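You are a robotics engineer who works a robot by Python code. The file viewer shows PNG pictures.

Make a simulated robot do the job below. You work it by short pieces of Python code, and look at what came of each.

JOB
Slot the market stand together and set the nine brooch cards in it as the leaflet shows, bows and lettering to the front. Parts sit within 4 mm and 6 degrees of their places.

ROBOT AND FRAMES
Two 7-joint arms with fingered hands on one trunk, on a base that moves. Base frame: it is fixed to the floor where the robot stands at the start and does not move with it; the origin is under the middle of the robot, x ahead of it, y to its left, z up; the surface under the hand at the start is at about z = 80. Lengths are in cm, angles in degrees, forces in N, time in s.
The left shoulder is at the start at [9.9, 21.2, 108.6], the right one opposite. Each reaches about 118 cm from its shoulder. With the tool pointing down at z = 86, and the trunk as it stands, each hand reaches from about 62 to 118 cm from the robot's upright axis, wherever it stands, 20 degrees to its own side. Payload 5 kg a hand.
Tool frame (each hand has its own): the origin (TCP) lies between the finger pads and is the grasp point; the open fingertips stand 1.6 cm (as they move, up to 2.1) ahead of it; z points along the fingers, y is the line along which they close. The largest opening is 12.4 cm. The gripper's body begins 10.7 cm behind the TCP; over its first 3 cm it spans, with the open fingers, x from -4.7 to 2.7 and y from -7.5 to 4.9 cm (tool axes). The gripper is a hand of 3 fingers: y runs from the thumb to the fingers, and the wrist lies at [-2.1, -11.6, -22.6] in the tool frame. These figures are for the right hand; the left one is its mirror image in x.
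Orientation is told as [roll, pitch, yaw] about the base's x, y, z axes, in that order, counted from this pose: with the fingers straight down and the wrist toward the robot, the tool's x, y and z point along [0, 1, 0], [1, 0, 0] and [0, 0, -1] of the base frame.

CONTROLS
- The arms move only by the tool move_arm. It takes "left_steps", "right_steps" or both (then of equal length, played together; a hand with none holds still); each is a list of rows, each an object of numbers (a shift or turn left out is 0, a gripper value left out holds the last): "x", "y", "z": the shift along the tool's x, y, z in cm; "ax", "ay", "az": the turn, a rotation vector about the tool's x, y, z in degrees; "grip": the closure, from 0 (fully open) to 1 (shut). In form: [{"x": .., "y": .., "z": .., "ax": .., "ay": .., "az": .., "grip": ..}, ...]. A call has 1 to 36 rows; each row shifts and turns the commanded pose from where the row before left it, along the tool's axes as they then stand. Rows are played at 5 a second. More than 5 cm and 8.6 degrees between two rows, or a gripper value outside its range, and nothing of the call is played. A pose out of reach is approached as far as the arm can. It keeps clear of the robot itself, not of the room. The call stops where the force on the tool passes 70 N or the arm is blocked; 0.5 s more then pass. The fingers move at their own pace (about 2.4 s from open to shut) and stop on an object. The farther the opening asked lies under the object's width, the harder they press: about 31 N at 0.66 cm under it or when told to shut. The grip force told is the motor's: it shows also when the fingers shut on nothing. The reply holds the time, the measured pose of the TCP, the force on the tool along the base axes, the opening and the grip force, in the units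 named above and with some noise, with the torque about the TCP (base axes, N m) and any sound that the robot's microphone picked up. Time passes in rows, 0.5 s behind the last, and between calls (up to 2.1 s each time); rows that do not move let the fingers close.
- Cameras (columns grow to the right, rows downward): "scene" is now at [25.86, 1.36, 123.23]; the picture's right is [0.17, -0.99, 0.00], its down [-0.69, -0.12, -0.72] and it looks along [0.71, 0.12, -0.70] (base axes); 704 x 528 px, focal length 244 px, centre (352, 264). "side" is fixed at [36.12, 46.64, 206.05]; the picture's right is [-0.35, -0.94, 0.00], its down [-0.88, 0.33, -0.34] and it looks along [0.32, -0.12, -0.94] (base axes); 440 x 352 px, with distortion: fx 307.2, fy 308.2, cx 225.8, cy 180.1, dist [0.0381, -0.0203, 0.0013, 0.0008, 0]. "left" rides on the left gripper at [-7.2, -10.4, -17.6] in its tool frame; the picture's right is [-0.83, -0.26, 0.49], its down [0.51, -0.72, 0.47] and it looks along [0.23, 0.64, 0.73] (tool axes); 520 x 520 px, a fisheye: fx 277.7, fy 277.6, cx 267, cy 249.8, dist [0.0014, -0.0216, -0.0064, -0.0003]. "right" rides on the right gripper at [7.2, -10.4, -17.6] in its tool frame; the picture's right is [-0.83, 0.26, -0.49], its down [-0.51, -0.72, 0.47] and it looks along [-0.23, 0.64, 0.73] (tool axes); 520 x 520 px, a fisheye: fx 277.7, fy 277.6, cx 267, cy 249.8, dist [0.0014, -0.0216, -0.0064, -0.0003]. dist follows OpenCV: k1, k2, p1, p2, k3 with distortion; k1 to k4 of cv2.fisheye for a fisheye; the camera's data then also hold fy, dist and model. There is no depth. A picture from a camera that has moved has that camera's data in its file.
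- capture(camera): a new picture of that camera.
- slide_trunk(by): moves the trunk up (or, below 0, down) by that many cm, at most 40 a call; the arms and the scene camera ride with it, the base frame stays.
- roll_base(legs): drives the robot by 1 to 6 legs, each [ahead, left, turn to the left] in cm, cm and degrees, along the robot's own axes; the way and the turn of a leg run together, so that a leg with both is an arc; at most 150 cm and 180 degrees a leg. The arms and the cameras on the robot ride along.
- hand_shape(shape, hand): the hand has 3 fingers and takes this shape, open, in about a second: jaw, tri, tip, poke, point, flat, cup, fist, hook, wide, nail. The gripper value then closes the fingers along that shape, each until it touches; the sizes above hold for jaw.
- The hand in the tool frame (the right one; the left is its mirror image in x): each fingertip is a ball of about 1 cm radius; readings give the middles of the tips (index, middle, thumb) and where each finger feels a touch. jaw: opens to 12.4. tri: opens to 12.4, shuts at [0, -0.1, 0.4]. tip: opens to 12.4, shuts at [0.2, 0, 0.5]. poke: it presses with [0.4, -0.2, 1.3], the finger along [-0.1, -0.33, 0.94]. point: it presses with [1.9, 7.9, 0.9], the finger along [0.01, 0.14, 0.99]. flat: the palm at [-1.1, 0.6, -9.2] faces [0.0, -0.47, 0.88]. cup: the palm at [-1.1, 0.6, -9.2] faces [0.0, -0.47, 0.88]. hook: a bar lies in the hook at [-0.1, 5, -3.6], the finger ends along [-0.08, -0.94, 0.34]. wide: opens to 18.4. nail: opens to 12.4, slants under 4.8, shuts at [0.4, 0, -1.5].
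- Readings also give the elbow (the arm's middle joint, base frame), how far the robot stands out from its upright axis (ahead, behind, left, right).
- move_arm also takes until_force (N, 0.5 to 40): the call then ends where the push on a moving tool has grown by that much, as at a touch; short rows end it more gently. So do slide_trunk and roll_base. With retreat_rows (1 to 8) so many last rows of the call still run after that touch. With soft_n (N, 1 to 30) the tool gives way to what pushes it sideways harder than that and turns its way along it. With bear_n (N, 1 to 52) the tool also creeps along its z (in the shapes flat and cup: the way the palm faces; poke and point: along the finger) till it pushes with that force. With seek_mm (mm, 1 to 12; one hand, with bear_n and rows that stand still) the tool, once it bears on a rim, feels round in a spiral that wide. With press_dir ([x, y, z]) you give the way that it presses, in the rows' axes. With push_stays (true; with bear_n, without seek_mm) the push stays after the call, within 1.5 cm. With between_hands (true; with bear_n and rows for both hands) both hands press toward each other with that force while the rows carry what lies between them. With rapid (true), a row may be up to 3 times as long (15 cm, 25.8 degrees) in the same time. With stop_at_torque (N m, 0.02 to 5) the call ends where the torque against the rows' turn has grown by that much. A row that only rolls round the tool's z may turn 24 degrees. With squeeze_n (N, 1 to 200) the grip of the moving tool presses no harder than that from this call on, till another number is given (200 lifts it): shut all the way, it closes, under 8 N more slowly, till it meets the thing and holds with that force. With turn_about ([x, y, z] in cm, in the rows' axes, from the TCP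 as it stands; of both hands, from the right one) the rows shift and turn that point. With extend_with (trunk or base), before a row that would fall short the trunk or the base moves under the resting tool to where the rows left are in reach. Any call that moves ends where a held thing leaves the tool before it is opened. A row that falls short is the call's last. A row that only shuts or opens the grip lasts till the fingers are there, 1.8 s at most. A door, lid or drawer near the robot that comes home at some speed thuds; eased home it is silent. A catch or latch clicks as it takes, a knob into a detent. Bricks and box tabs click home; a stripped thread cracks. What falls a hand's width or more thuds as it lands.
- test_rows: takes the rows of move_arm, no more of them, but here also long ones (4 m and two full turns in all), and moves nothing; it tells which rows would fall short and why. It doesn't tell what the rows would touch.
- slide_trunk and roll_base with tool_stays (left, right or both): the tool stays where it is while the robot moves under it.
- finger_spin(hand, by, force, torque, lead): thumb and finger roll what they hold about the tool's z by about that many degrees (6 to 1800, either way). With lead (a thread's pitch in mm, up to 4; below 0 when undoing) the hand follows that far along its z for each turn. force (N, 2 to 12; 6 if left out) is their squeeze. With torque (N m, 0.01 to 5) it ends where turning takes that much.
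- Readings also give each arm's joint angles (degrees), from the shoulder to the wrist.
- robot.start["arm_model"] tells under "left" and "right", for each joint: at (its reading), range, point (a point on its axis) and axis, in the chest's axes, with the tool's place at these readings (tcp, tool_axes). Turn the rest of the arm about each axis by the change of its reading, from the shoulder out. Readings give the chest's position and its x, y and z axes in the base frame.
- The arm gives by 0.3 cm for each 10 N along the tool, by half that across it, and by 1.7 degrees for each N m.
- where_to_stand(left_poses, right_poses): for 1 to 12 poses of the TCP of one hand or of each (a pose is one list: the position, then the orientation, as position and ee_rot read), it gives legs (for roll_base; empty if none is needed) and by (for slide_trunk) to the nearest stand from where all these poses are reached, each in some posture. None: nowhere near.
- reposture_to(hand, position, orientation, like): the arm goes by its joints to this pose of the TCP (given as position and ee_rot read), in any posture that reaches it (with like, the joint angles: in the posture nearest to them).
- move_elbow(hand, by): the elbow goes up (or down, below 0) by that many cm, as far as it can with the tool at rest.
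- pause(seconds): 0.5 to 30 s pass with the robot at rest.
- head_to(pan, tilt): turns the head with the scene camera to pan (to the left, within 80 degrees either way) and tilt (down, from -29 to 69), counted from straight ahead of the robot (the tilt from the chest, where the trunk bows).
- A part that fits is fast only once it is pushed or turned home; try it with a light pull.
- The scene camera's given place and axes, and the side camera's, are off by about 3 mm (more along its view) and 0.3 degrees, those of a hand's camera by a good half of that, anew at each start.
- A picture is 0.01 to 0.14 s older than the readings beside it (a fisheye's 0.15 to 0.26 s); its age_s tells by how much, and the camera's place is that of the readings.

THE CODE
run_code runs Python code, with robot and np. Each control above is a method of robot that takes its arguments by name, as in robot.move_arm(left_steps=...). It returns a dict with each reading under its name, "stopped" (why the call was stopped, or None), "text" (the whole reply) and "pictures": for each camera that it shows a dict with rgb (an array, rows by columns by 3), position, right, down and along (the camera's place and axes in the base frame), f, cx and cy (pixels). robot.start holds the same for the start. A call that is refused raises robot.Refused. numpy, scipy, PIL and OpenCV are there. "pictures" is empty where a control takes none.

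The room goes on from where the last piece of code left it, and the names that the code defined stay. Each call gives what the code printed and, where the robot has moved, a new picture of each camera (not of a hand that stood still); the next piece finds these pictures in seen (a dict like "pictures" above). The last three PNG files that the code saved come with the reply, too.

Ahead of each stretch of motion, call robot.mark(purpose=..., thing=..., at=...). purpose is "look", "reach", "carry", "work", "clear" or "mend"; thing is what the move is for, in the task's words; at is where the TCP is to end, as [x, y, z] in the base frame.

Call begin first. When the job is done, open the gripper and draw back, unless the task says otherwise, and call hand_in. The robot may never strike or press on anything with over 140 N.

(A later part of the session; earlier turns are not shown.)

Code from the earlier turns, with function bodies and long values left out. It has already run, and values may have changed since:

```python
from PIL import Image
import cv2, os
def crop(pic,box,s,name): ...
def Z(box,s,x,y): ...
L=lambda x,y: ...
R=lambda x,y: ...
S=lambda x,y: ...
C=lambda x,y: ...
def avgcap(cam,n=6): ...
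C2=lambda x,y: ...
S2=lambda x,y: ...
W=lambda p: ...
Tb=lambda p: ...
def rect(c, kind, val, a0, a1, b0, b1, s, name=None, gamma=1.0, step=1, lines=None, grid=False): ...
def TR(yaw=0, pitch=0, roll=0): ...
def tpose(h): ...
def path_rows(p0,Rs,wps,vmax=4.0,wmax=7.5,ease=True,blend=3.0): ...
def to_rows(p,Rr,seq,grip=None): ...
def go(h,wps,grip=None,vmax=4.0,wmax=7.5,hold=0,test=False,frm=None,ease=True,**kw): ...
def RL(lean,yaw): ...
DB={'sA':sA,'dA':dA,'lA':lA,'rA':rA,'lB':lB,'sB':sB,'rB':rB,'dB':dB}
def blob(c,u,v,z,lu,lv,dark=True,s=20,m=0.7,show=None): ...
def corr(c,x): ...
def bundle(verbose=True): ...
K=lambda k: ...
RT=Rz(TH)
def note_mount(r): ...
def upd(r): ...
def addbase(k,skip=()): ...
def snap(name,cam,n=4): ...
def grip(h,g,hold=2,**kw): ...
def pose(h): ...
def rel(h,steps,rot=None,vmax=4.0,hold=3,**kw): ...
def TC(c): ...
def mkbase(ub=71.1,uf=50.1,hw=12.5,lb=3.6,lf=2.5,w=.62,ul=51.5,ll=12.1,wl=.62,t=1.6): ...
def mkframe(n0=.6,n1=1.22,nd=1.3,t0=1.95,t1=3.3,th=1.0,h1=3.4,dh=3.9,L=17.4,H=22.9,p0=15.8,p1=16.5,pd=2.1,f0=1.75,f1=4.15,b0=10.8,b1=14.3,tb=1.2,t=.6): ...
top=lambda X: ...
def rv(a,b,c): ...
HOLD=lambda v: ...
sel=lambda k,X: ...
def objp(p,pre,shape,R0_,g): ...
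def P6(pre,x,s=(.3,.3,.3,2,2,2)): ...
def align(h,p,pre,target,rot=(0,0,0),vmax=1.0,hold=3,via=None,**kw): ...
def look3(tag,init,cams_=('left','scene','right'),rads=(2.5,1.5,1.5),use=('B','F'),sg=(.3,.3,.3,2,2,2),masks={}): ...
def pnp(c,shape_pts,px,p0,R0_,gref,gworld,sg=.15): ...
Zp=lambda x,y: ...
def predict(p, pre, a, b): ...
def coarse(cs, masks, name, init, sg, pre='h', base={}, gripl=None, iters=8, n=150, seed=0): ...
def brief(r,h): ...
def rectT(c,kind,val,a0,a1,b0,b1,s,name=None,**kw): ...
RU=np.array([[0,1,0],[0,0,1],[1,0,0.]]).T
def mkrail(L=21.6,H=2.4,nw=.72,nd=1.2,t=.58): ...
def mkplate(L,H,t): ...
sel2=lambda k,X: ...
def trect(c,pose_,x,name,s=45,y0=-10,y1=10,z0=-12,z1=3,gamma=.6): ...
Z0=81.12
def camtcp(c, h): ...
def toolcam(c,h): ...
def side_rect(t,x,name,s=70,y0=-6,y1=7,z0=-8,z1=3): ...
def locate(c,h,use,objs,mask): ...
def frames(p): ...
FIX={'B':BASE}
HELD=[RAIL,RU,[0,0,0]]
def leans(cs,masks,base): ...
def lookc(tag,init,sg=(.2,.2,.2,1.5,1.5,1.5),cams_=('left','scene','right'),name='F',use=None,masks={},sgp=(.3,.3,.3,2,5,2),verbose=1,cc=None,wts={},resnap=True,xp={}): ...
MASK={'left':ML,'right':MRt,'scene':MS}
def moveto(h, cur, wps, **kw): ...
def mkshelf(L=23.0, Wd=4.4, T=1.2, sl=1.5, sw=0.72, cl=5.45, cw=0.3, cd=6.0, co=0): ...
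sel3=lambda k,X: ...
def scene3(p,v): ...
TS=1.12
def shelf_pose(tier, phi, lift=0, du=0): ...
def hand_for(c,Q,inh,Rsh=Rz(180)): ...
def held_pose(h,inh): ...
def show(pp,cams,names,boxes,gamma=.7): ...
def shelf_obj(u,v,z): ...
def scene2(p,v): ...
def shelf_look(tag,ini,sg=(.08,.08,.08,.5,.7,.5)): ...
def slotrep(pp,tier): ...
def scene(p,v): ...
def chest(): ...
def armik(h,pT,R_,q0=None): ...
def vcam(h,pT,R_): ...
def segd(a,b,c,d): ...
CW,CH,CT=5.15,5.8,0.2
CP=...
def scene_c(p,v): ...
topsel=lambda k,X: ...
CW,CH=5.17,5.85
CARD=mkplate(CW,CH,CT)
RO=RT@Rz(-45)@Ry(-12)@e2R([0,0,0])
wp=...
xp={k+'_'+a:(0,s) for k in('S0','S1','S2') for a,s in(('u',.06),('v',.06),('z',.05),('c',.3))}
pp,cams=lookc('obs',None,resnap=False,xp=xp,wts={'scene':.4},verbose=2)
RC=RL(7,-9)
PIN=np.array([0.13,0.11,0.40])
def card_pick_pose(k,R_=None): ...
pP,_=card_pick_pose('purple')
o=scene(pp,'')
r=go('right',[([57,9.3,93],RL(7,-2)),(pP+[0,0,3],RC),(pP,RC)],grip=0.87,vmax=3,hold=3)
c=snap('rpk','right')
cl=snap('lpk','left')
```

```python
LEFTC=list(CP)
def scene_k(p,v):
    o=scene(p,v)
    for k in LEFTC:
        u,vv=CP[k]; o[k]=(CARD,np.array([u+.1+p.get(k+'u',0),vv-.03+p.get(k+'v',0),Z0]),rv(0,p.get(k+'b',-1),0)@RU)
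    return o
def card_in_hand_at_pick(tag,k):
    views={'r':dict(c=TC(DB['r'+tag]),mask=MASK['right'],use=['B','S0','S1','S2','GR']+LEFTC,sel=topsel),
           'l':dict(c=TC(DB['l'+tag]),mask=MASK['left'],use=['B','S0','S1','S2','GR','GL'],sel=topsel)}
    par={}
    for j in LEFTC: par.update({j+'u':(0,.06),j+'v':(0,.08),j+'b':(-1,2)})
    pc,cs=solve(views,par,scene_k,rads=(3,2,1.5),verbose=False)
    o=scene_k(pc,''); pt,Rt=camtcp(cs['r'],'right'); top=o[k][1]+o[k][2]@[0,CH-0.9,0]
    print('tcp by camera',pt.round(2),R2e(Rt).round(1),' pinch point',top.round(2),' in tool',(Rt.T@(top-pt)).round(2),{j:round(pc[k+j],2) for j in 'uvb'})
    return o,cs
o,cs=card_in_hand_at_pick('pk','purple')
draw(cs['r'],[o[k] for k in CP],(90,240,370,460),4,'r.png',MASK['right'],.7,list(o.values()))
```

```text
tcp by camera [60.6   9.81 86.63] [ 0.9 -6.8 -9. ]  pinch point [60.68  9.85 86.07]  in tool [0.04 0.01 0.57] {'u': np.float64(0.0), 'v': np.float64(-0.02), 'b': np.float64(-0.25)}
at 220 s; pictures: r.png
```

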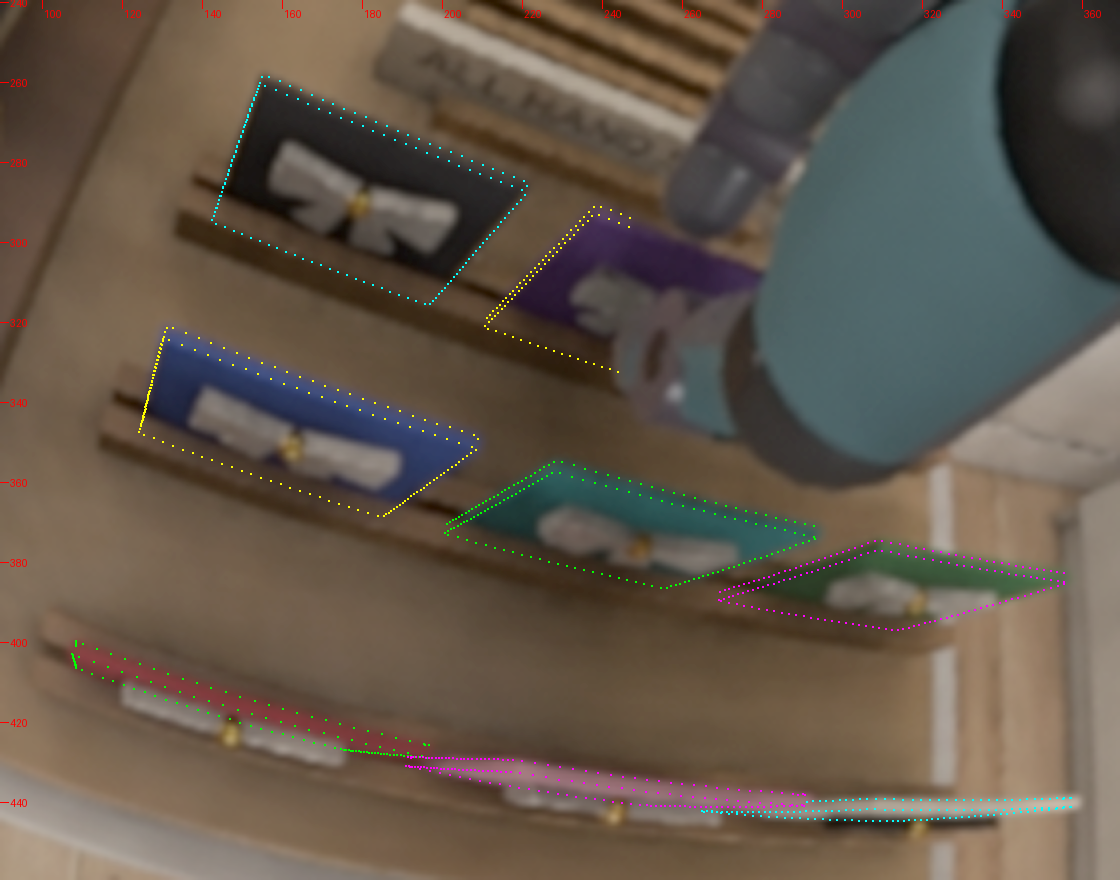

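```python
r=grip('right',1.0,hold=2,squeeze_n=10)
robot.mark(purpose='carry',thing='purple card',at=list(W([65.6,40.3,99.4])))
r=rel('right',[[0,0,1.2],[0,0,6.6]],vmax=2.0,hold=3)
print(r['right_fingertips'],{k:v for k,v in r.items() if 'right_touch' in k})
LEFTC.remove('purple')
c=snap('rpl','right'); cl=snap('lpl','left');cs_=snap('spl','scene')
zoom(c,(180,230,340,390),6,'a.png',gamma=.7); zoom(cl,(380,20,510,150),7,'b.png',gamma=.7)
```

```text
t=221.5 right T [60.55  9.69 86.52] [ 1.1 -6.7 -9. ] F [-1.2 -0.9  1. ] Fm [-0.26 -0.    0.28] gap 0.01 gf 4.6
    {'right_touch': [[0.31, 0.06, 0.48], None, [0.12, -0.51, 0.98]]}
   tips [[0.42, 0.83, 0.46], [-1.19, -0.39, -6.5], [-0.01, -1.01, 0.37]] {'right_touch': [[0.31, 0.06, 0.48], None, [0.12, -0.51, 0.98]]}
t=223.2 right T [60.46  9.84 93.16] [ 1.2 -6.8 -9. ] F [-0.1  0.8 -1.2] Fm [0.05 0.09 0.27] gap 0.01 gf 10.0
    {'right_touch': [[0.15, -0.02, 0.48], None, [0.19, -0.29, 0.39]]}
[[0.44, 0.72, 0.43], [-1.2, -0.32, -7.01], [-0.01, -1.01, 0.37]] {'right_touch': [[0.15, -0.02, 0.48], None, [0.19, -0.29, 0.39]]}
at 223 s; pictures: scene, right, side, a.png, b.png
```

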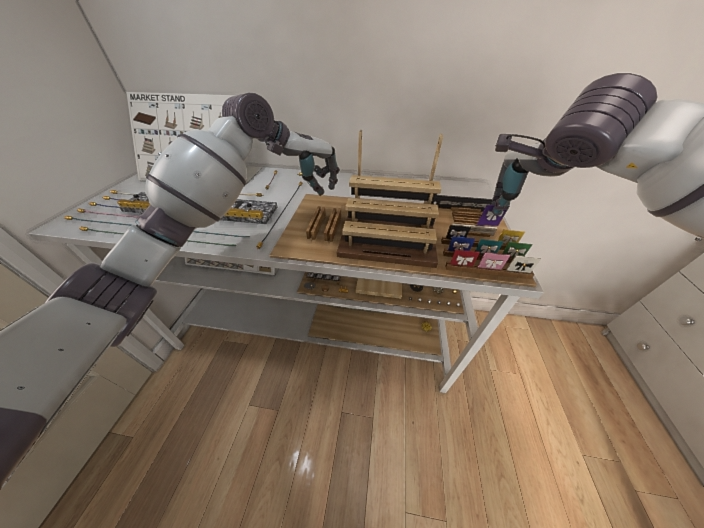

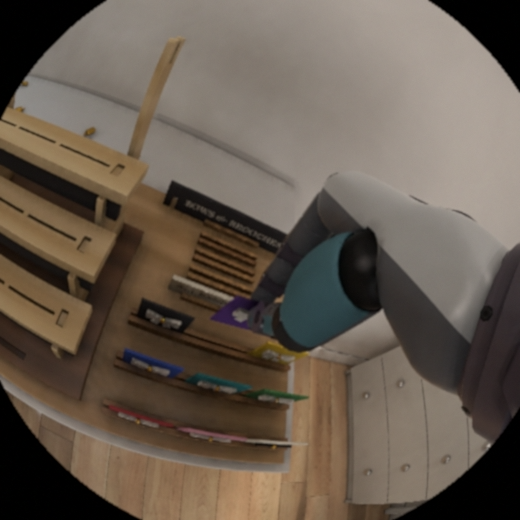

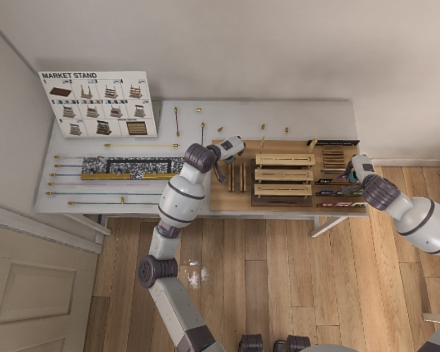

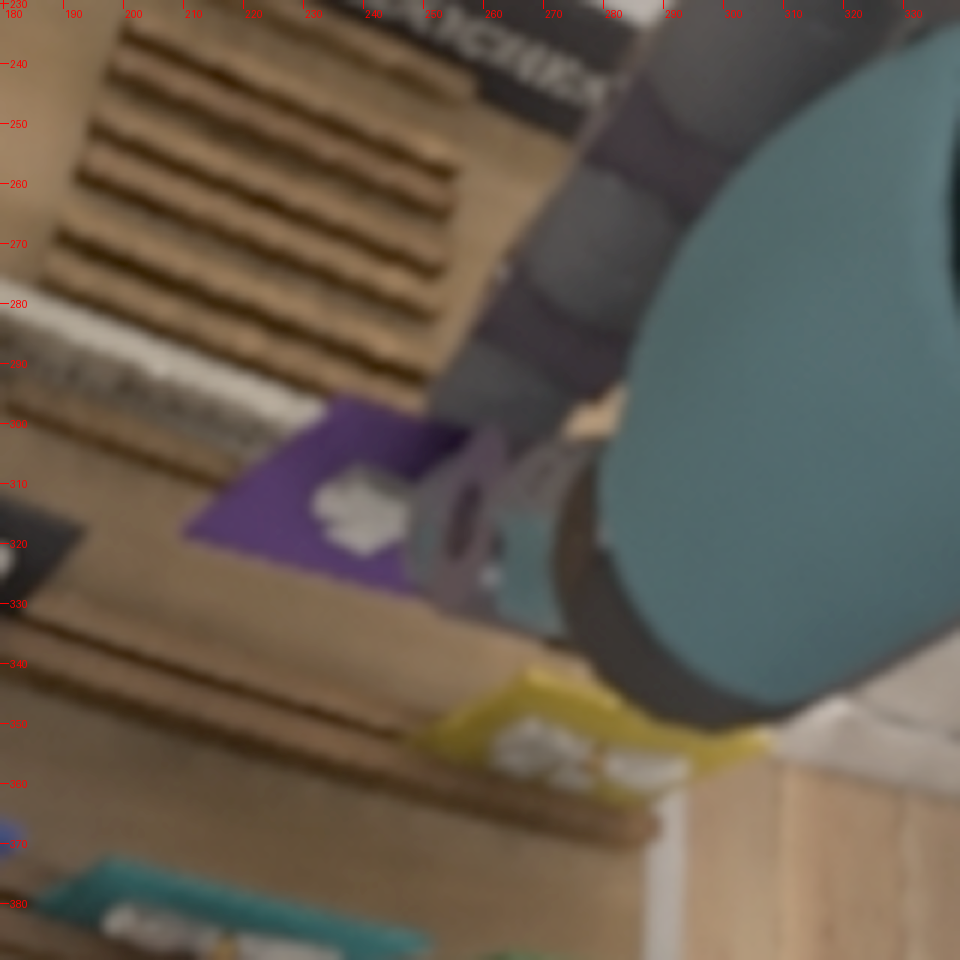

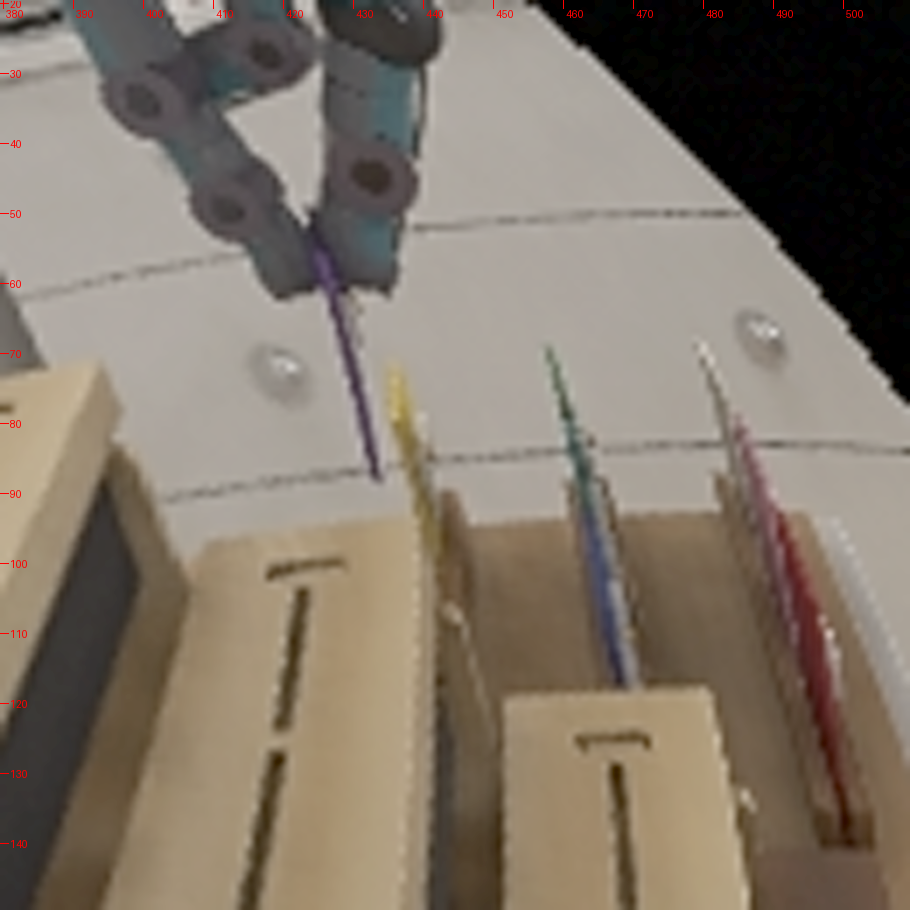

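```python
HELD[:]=[CARD,RU,[0,0,0]]
m=np.ones((520,520),np.uint8)
poly=np.array([(248,296),(256,277),(276,248),(297,220),(320,190),(331,168),(365,168),(430,200),(520,240),(520,450),(455,400),(385,322),(345,345),(310,355),(285,348),(268,338),(250,333),(245,320),(247,308),(254,301)],np.int32)
cv2.fillPoly(m,[poly],0); MRc=m; MASK['right']=MRc
print(MASK['scene'].mean(),MASK['left'].mean())
def card_fit(tag,ini,sg=(.15,.15,.15,2,3,4),sgp=(.3,.3,.3,3,4,5),resnap=True,cams_=('left','scene','right'),verbose=1):
    pp,cams=lookc(tag,ini,sg=sg,sgp=sgp,resnap=resnap,cams_=cams_,wts={'scene':.5},verbose=verbose)
    pt,Rt=camtcp(cams['right'],'right'); o=scene(pp,'')['F']
    inh=(Rt.T@(o[1]-pt),Rt.T@o[2])
    print('   tcp(cam)',pt.round(2),R2e(Rt).round(1),' in hand',inh[0].round(2),' upright at hand',R2e(RU@inh[1].T).round(1))
    return pp,cams,inh
pt,e=tpose('right')
pp,cams,INC=card_fit('pl',[pt[0]+.05,pt[1]+.1,pt[2]-5.4,0,0,-3],resnap=False,verbose=2)
show(pp,cams,['F'],{'right':((190,270,300,360),8),'left':((400,35,460,105),12),'scene':((465,185,525,240),12)})
```

```text
1.0 0.8209652366863905
hu=60.84(0.03) hv=10.13(0.04) hz=87.89(0.06) ha=1.19(0.58) hb=-4.49(0.29) hc=4.03(0.41) GLa=-0.07(0.04) GRa=-0.08(0.03) GLu=0.02(0.01) GRu=0.04(0.01)
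   left [ 0.08  0.18 -0.08  0.02 -0.   -0.05]
   scene [-0.14  0.04  0.1  -0.06 -0.04  0.03]
   right [-0.02  0.04  0.17 -0.18  0.04 -0.04]
   {'left:B': '259/0.24', 'left:RA0': '16/0.75', 'left:RA1': '86/0.19', 'left:RA2': '86/0.75', 'left:S0': '461/0.12', 'left:S1': '483/0.12', 'left:S2': '479/0.12', 'left:GL': '319/0.13', 'left:GR': '236/0.23', 'left:F': '64/0.33', 'scene:B': '244/0.20', 'scene:RA0': '90/0.42', 'scene:RA1': '126/0.17', 'scene:RA2': '185/0.08', 'scene:S0': '427/0.20', 'scene:S1': '383/0.20', 'scene:S2': '358/0.20', 'scene:GL': '215/0.20', 'scene:GR': '213/0.29', 'scene:F': '111/0.37', 'right:B': '99/0.59', 'right:RA0': '22/1.22', 'right:RA1': '29/0.27', 'right:RA2': '62/0.74', 'right:S0': '168/0.26', 'right:S1': '240/0.14', 'right:S2': '292/0.24', 'right:GL': '4/0.88', 'right:GR': '243/0.27', 'right:F': '58/0.21'}
coarse [60.78  9.89 87.94  1.39 -5.68 -2.13]  fit {'hu': 60.84, 'hv': 10.13, 'hz': 87.89, 'ha': 1.19, 'hb': -4.49, 'hc': 4.03, 'GLa': -0.07, 'GRa': -0.08, 'GLu': 0.02, 'GRu': 0.04}
   tcp(cam) [60.39  9.84 93.34] [ 1.  -6.8 -9. ]  in hand [ 0.26 -0.25  5.46]  upright at hand [ -1.   -2.6 -12.8]
at 223 s; pictures: r.png, l.png, s.png
```

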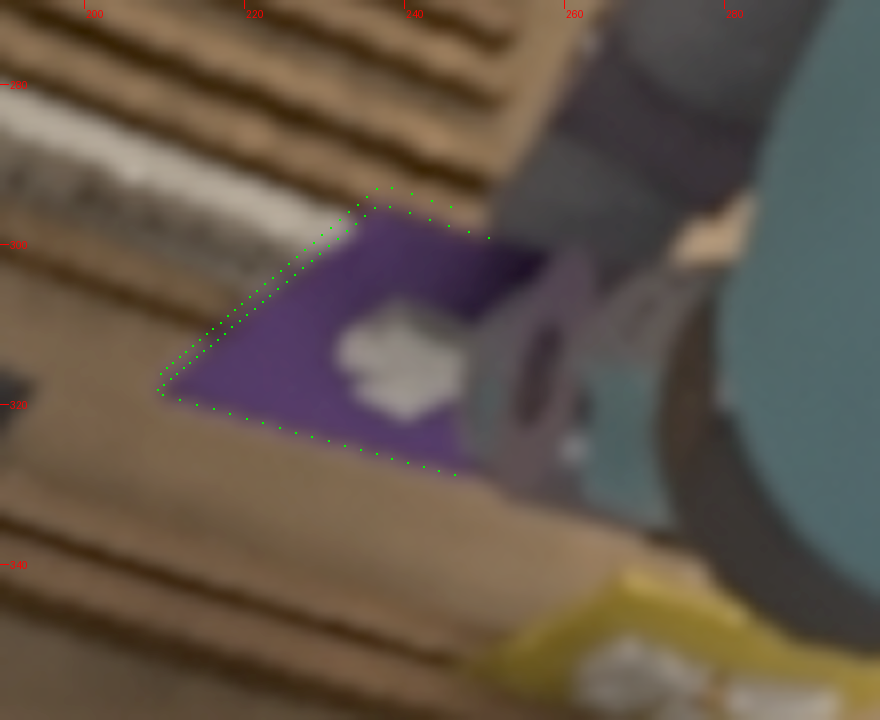

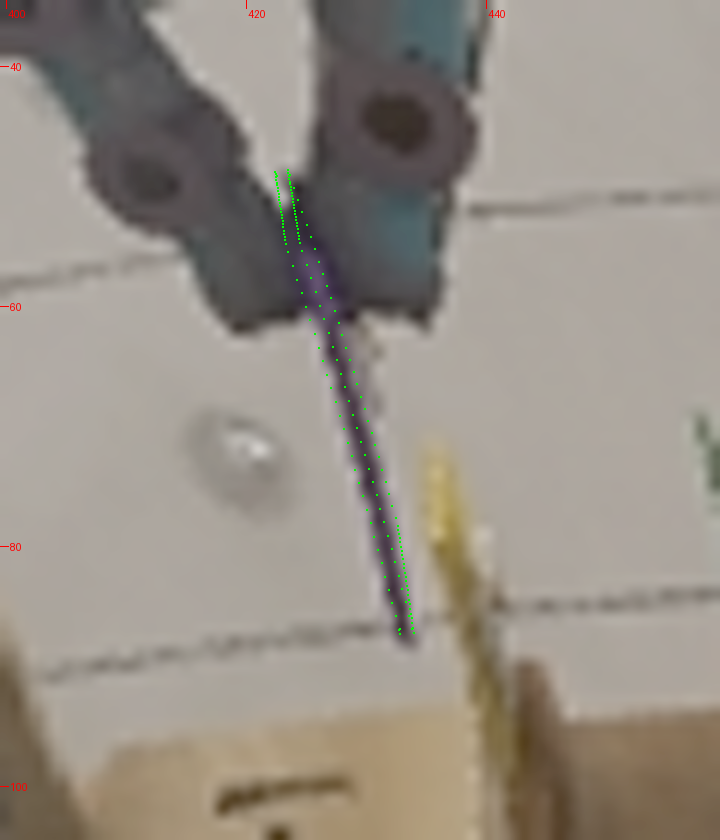

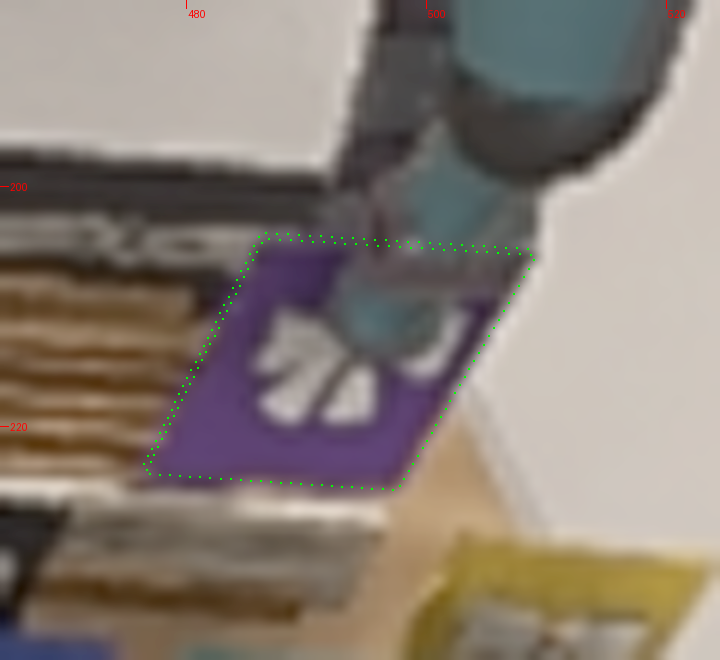

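```python
from scipy.spatial import ConvexHull
from scipy.ndimage import map_coordinates, gaussian_filter
def outline(c,ob,step=.25):
    V=wverts(ob); uv=proj(c,V); hv=ConvexHull(uv).vertices; I=[];J=[];F=[]
    for a,b in zip(hv,np.roll(hv,-1)):
        L=np.linalg.norm(V[a]-V[b])
        if L<1: continue
        for f in np.linspace(.06,.94,int(L/step)): I.append(a);J.append(b);F.append(f)
    return np.array(I),np.array(J),np.array(F)[:,None],uv.mean(0)
def lab(c):
    if '_l' not in c: c['_l']=[255*(c['rgb'][...,i]/255.)**0.8 for i in range(3)]
    return c['_l']
def samp(c,q): return np.stack([map_coordinates(g,[q[...,1],q[...,0]],order=1,mode='nearest') for g in lab(c)],-1)
def fit_plate(cams,x0,sg,others,masks,shape=None,wts={},rads=(3,2,1.3,1.3),occ=None,verbose=True,extra=None):
    shape=shape or HELD[0]; x0=np.array(x0,float); x=x0.copy(); sg=np.array(sg,float)
    mk=lambda x:(shape,x[:3],rv(*x[3:])@RU)
    for rad in rads:
        M=[]; ob=mk(x); V=wverts(ob)
        for k,c in cams.items():
            I,J,F,cen=outline(c,ob); X=V[I]*(1-F)+V[J]*F; D=V[J]-V[I]; D/=np.linalg.norm(D,axis=1)[:,None]
            s=vis(c,X,others+(occ or []),masks.get(k))
            if s.sum()<3: continue
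            q,n,ok,g=edges(c,X[s],D[s],rad*(.7 if k=='scene' else 1),2.5); s=np.where(s)[0][ok]
            M.append((k,c,I[s],J[s],F[s],q[ok],n[ok],np.clip(g[ok]/12,.25,1)*wts.get(k,1)))
        def f(x,split=False):
            V=wverts(mk(x)); res=[]; st={}
            for k,c,I,J,F,q,n,w in M:
                e=((proj(c,V[I]*(1-F)+V[J]*F)-q)*n).sum(1); st[k]='%d/%.2f'%(len(e),np.median(np.abs(e)) if len(e) else 0); e=e/.35
                res.append(w*np.sign(e)*np.sqrt(np.log1p(e*e))*.6)
            if split: return st
            return np.concatenate(res+[(x-x0)/sg]+([np.atleast_1d(extra(x))] if extra else []))
        s=least_squares(f,x,x_scale=sg,max_nfev=20); x=s.x
    sd=np.sqrt(np.diag(np.linalg.inv(s.jac.T@s.jac)))
    if verbose: print('plate',x.round(2),'sd',sd.round(2),f(x,True))
    return x
def draw_out(c,obs,box,s,name,gamma=.7):
    im=zoom(c,box,s,None,grid=0,gamma=gamma); d=ImageDraw.Draw(im)
    for ob,col in zip(obs,[(0,255,0),(255,255,0),(0,255,255)]):
        I,J,F,_=outline(c,ob,.2); V=wverts(ob); q=proj(c,V[I]*(1-F)+V[J]*F)
        for p in q:
            X=(p[0]-max(box[0],0)+.5)*s;Y=(p[1]-max(box[1],0)+.5)*s; d.ellipse([X-1,Y-1,X+1,Y+1],fill=col)
    if name: im.save(name)
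    return im
def panel(cams,x,name='a.png',size=520,pad=1.35):
    ob=(HELD[0],np.array(x[:3]),rv(*x[3:])@RU); ims=[]
    for k,c in cams.items():
        q=proj(c,wverts(ob)); cen=(q.min(0)+q.max(0))/2; h=int(max(q.max(0)-q.min(0))*pad/2)+4
        x0=int(min(max(cen[0]-h,0),c['rgb'].shape[1]-2*h)); y0=int(min(max(cen[1]-h,0),c['rgb'].shape[0]-2*h))
        ims.append(draw_out(c,[ob],(x0,y0,x0+2*h,y0+2*h),size/(2*h),None))
    out=Image.new('RGB',(size*len(ims),size))
    for i,im in enumerate(ims): out.paste(im,(i*size,0))
    out.save(name)
st=list(scene({k:v for k,v in pp.items() if k[0]!='h'},'').values())
for ini in ([60.8,10.0,87.85,1,-4.5,0],[60.8,10.0,87.85,1,-4.5,3],[60.8,10.0,87.85,1,-4.5,-3]):
    x=fit_plate(cams,ini,(.3,.3,.3,3,4,5),st,MASK,wts={'scene':.6})
panel(cams,x)
pt,Rt=camtcp(cams['right'],'right'); Ro=rv(*x[3:])@RU; INC=(Rt.T@(x[:3]-pt),Rt.T@Ro); print(INC[0].round(2),R2e(RU@INC[1].T).round(1), 'pinch',(Rt.T@(x[:3]+Ro@[0,CH-.75,0]-pt)).round(2))
```

```text
plate [60.93 10.   87.72  0.83 -6.11  3.95] sd [0.02 0.06 0.05 0.82 0.28 0.4 ] {'left': '44/0.07', 'scene': '83/0.46', 'right': '43/0.12'}
plate [60.94 10.   87.71  0.83 -6.16  3.99] sd [0.02 0.06 0.05 0.82 0.28 0.4 ] {'left': '44/0.08', 'scene': '82/0.46', 'right': '44/0.19'}
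plate [60.93 10.   87.71  0.79 -6.13  3.91] sd [0.02 0.06 0.05 0.81 0.28 0.39] {'left': '44/0.07', 'scene': '82/0.45', 'right': '43/0.16'}
[ 0.14 -0.16  5.65] [ -0.9  -1.  -12.7] pinch [ 0.06 -0.08  0.56]
at 223 s; pictures: a.png
```

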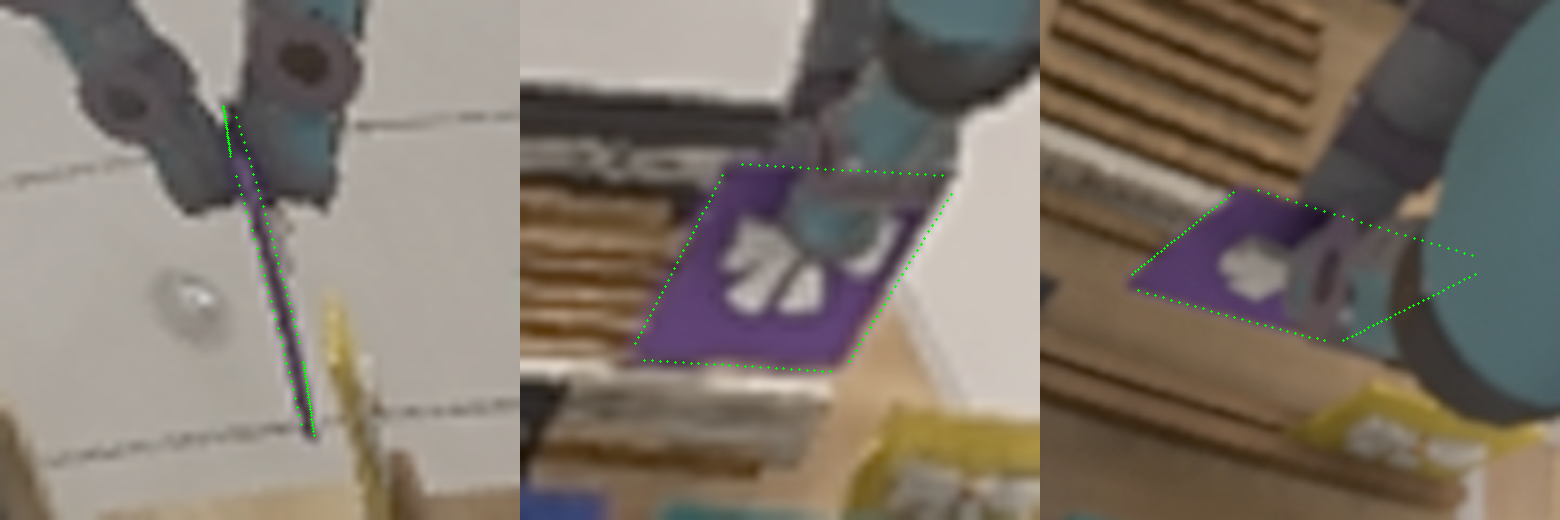

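```python
def slot(tier,col):
    s,c,R_=FIX['S%d'%tier]; return c+np.array([0,6.0*(1-col),TS/2])+0*c
def card_hand(b,inh,lean=0):
    Ro=rv(0,-lean,0)@RU; Rh=Ro@inh[1].T; return np.array(b)-Rh@inh[0],RT@Rh
def card_now(inh):
    p,Rr=pose('right'); Rt=RT.T@Rr; return np.r_[Tb(p)+Rt@inh[0],np.degrees(Rot.from_matrix(Rt@inh[1]@RU.T).as_rotvec())]
def stand_look(tag,cams_=('left','scene','right'),resnap=True,masks={}):
    views={}
    for cm in cams_:
        c=snap(cm[0]+tag,cm) if resnap else DB[cm[0]+tag]
        views[cm]=dict(c=TC(c),mask=masks.get(cm,MASK[cm]),use=[k for k in FIX if k[:2]!='RA']+['GL','GR'],sel=sel2,rs=.7 if cm=='scene' else 1,w=.5 if cm=='scene' else 1)
    p1,cs=solve(views,{'GLa':(0,.4),'GRa':(0,.4),'GLu':(.03,.02),'GRu':(.04,.02)},scene,rads=(4,2.5,1.5),verbose=False)
    return p1,cs
def card_look(tag,ini,tgt,resnap=True,sg=(.3,.3,.3,2,2,2)):
    p1,cs=stand_look(tag,resnap=resnap); st=list(scene(p1,'').values())
    x=fit_plate(cs,ini,sg,st,MASK,wts={'scene':.5})
    print('   off target',(x[:3]-tgt).round(2),'lean',{k:round(p1[k],2) for k in('GLa','GRa')}); panel(cs,x)
    return x,cs
tg=slot(2,0); print(tg)
pH,RH=card_hand(tg+[0,0,.55],INC); print(pH,R2e(RT.T@RH))
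wp=[([60.6,12,99.5],RL(5,-10)),([61.3,19,102.6],RH),([63.5,35,102.6],RH),(pH+[0,0,.8],RH),(pH,RH)]
go('right',wp,test=True)
r=go('right',wp,vmax=3.5,hold=3)
ini=card_now(INC); print(ini.round(2))
x,cams=card_look('pu1',ini,tg)
```

```text
[65.71850387 40.39352332 95.00810221]
[ 65.772877    40.32808381 101.21586308] [ -0.93754344  -0.95545182 -12.72925457]
11 every row is in reach
right fingertips at the last pose, as now bent (base frame): [[76.9, 13.1, 100.7], [75.1, 12.6, 108.2], [75.2, 13.8, 100.9]]
t=226.5 right T [ 65.85  40.36 101.1 ] [ -0.9  -1.1 -12.6] F [0.3 0.2 0.1] Fm [-0.11 -0.16 -0.3 ] gap 0.01 gf 10.2
    {'right_touch': [[0.23, 0.08, 0.52], None, [0.21, -0.28, 0.52]]}
[ 6.581e+01  4.043e+01  9.544e+01 -3.000e-02 -1.300e-01  1.500e-01]
plate [65.82 40.39 95.53 -0.14  0.27  0.33] sd [0.03 0.04 0.02 0.36 0.28 0.24] {'left': '73/0.08', 'scene': '86/0.33', 'right': '41/0.18'}
   off target [ 0.11 -0.    0.52] lean {'GLa': np.float64(-0.07), 'GRa': np.float64(-0.3)}
at 227 s; pictures: scene, right, side, a.png
```

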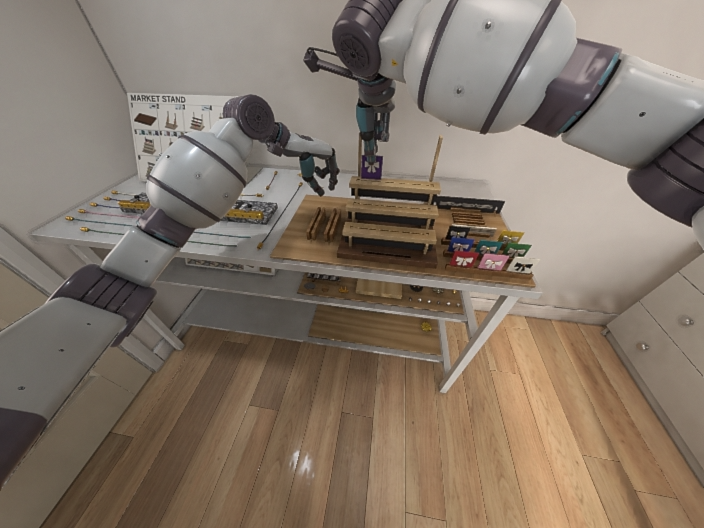

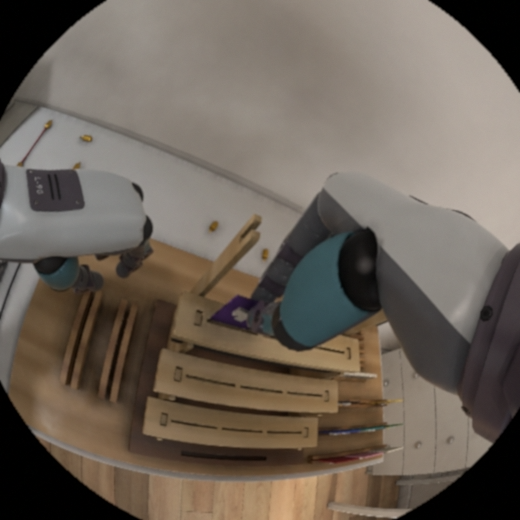

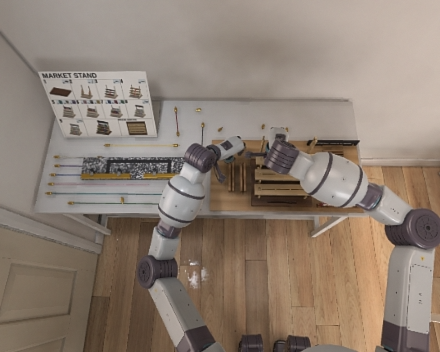

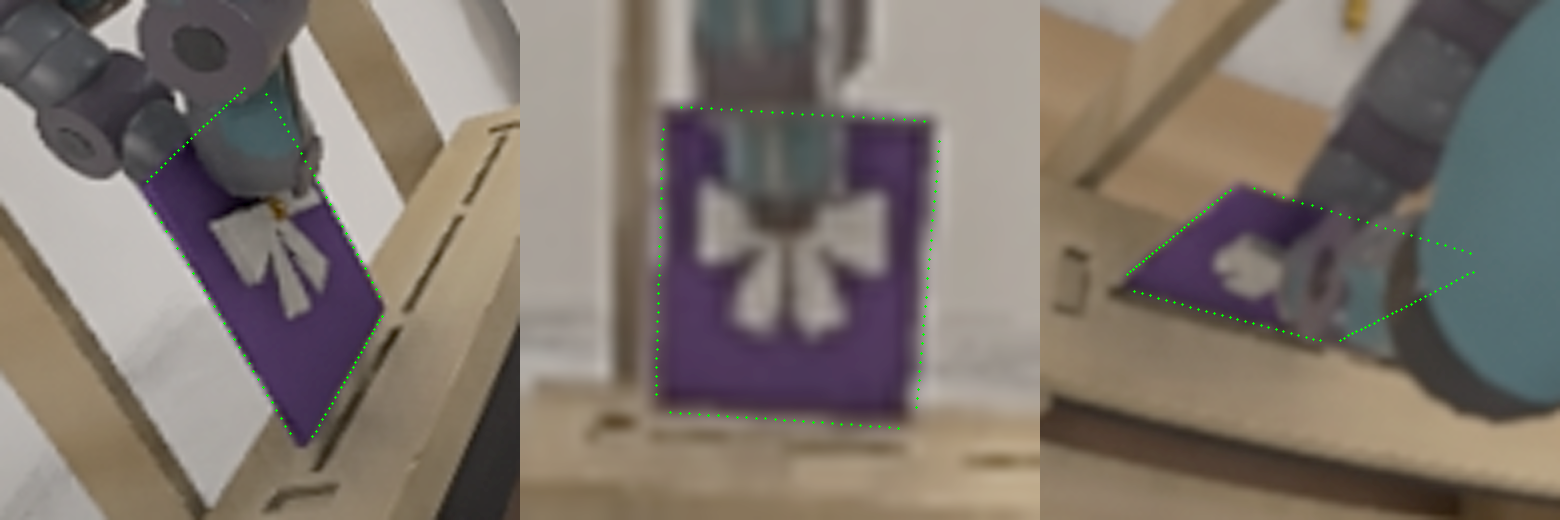

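```python
def insert(x,tg,depth=1.15,vmax=.25,uf=2.0,h='right',lean=0):
    ref=np.array(x[:3]); Q=rv(0,-lean,0)@rv(*x[3:]).T
    p0,Rr=pose(h); pt=Tb(p0); R1=RT@Q@RT.T@Rr; new=tg+Q@(pt-ref)
    up=min(max(ref[2]-tg[2]-.05,.1),.3)
    r=go(h,[(new+[0,0,up],R1),(new+[0,0,-depth],R1)],vmax=vmax,wmax=1.5,hold=2,frm=(p0,Rr),until_force=uf,ease=False)
    pp_=dict(zip(['h'+k for k in 'uvzabc'],x)); return r,np.array(predict(pp_,'h',(p0,Rr),pose(h)))
r,ini=insert(x,tg); print(ini.round(2))
x,cams=card_look('pu2',ini,tg)
```

```text
t=228.2 right T [ 65.66  40.19 100.47] [ -0.9  -1.1 -13.1] F [0.3 0.6 1.6] gap 0.02 gf 10.3 STOP stopped in row 6 (right hand): the force on the tool changed by as much as was asked; the commanded pose now l
    {'right_touch': [[0.16, -0.01, 0.43], None, [0.22, -0.28, 0.4]]}
[65.62 40.22 94.9  -0.11  0.3  -0.22]
plate [65.66 40.04 94.9  -2.67  0.46 -2.31] sd [0.02 0.03 0.03 0.39 0.32 0.24] {'left': '54/0.10', 'scene': '67/0.45', 'right': '40/0.21'}
   off target [-0.06 -0.35 -0.1 ] lean {'GLa': np.float64(-0.63), 'GRa': np.float64(0.68)}
at 228 s; pictures: scene, right, side, a.png
```

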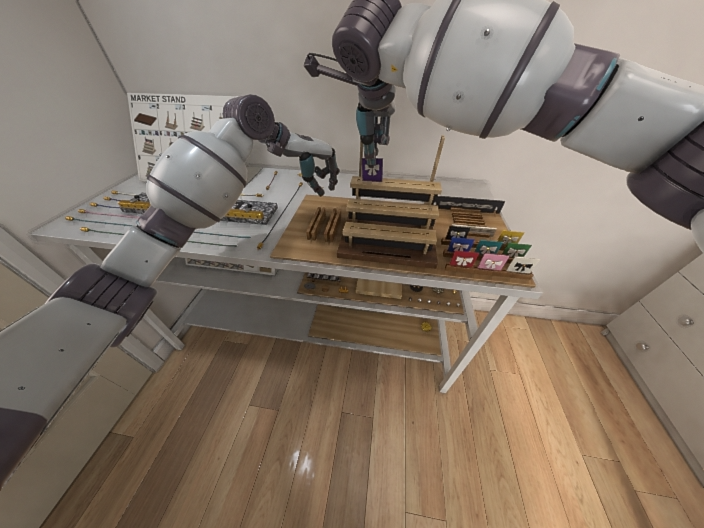

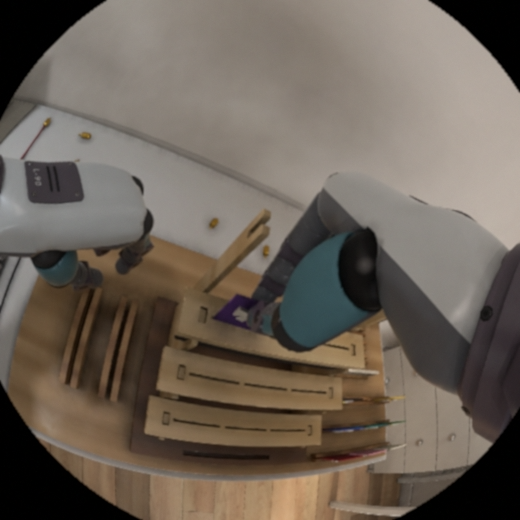

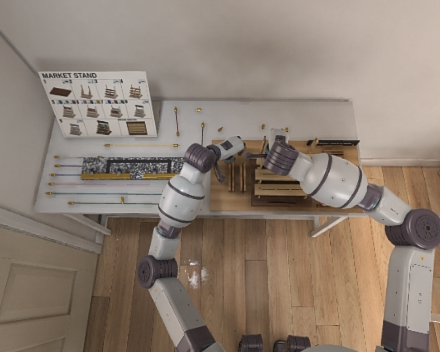

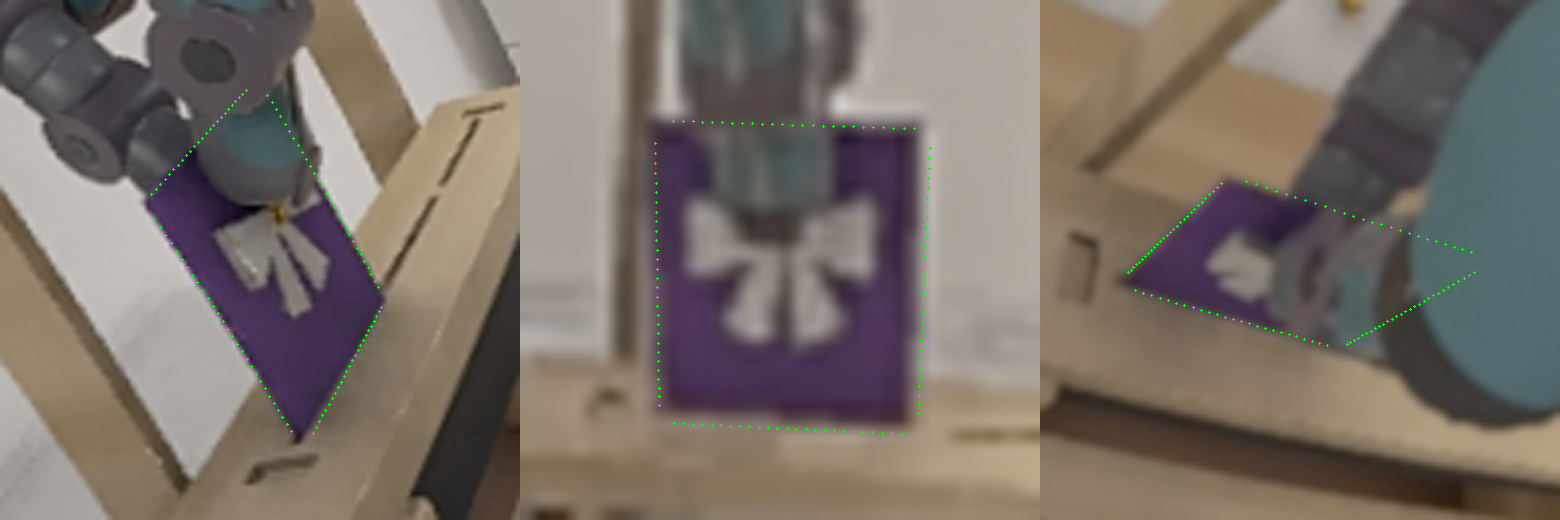

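```python
x,cams=card_look('pu3',[65.66,40.2,94.9,-2,.3,-.5],tg)
print(camtcp(cams['right'],'right')[0],camtcp(cams['left'],'left')[0],tpose('right'),tpose('left'))
p1,cs0=stand_look('pu1',resnap=False); print(camtcp(cs0['right'],'right')[0],camtcp(cs0['left'],'left')[0],p1)
o=scene({},'')
draw(cams['left'],[o['S2']],(290,80,380,190),9,'b.png',MASK['left'],.7,[o['S2']])
draw(cams['right'],[o['S2']],(170,270,290,360),8,'c.png',MASK['right'],.7,[o['S2']])
```

```text
plate [65.66 40.04 94.9  -2.8   0.38 -2.34] sd [0.02 0.03 0.03 0.37 0.3  0.24] {'left': '56/0.14', 'scene': '68/0.43', 'right': '40/0.17'}
   off target [-0.05 -0.36 -0.11] lean {'GLa': np.float64(-0.63), 'GRa': np.float64(0.68)}
[ 65.7747678   40.17647381 100.28156141] [69.10310474 53.60431815 90.11553223] (array([ 65.66,  40.19, 100.47]), array([ -0.9,  -1.1, -13.1])) (array([69.02, 53.52, 90.14]), array([  0.1, -12.2, -45.1]))
[ 65.93038556  40.28047173 101.0310026 ] [69.12243914 53.51848383 90.12188463] {'GLa': np.float64(-0.0662803744070454), 'GRa': np.float64(-0.29961599880247963), 'GLu': np.float64(0.0181896866031215), 'GRu': np.float64(0.02618663897685468)}
at 228 s; pictures: a.png, b.png, c.png
```

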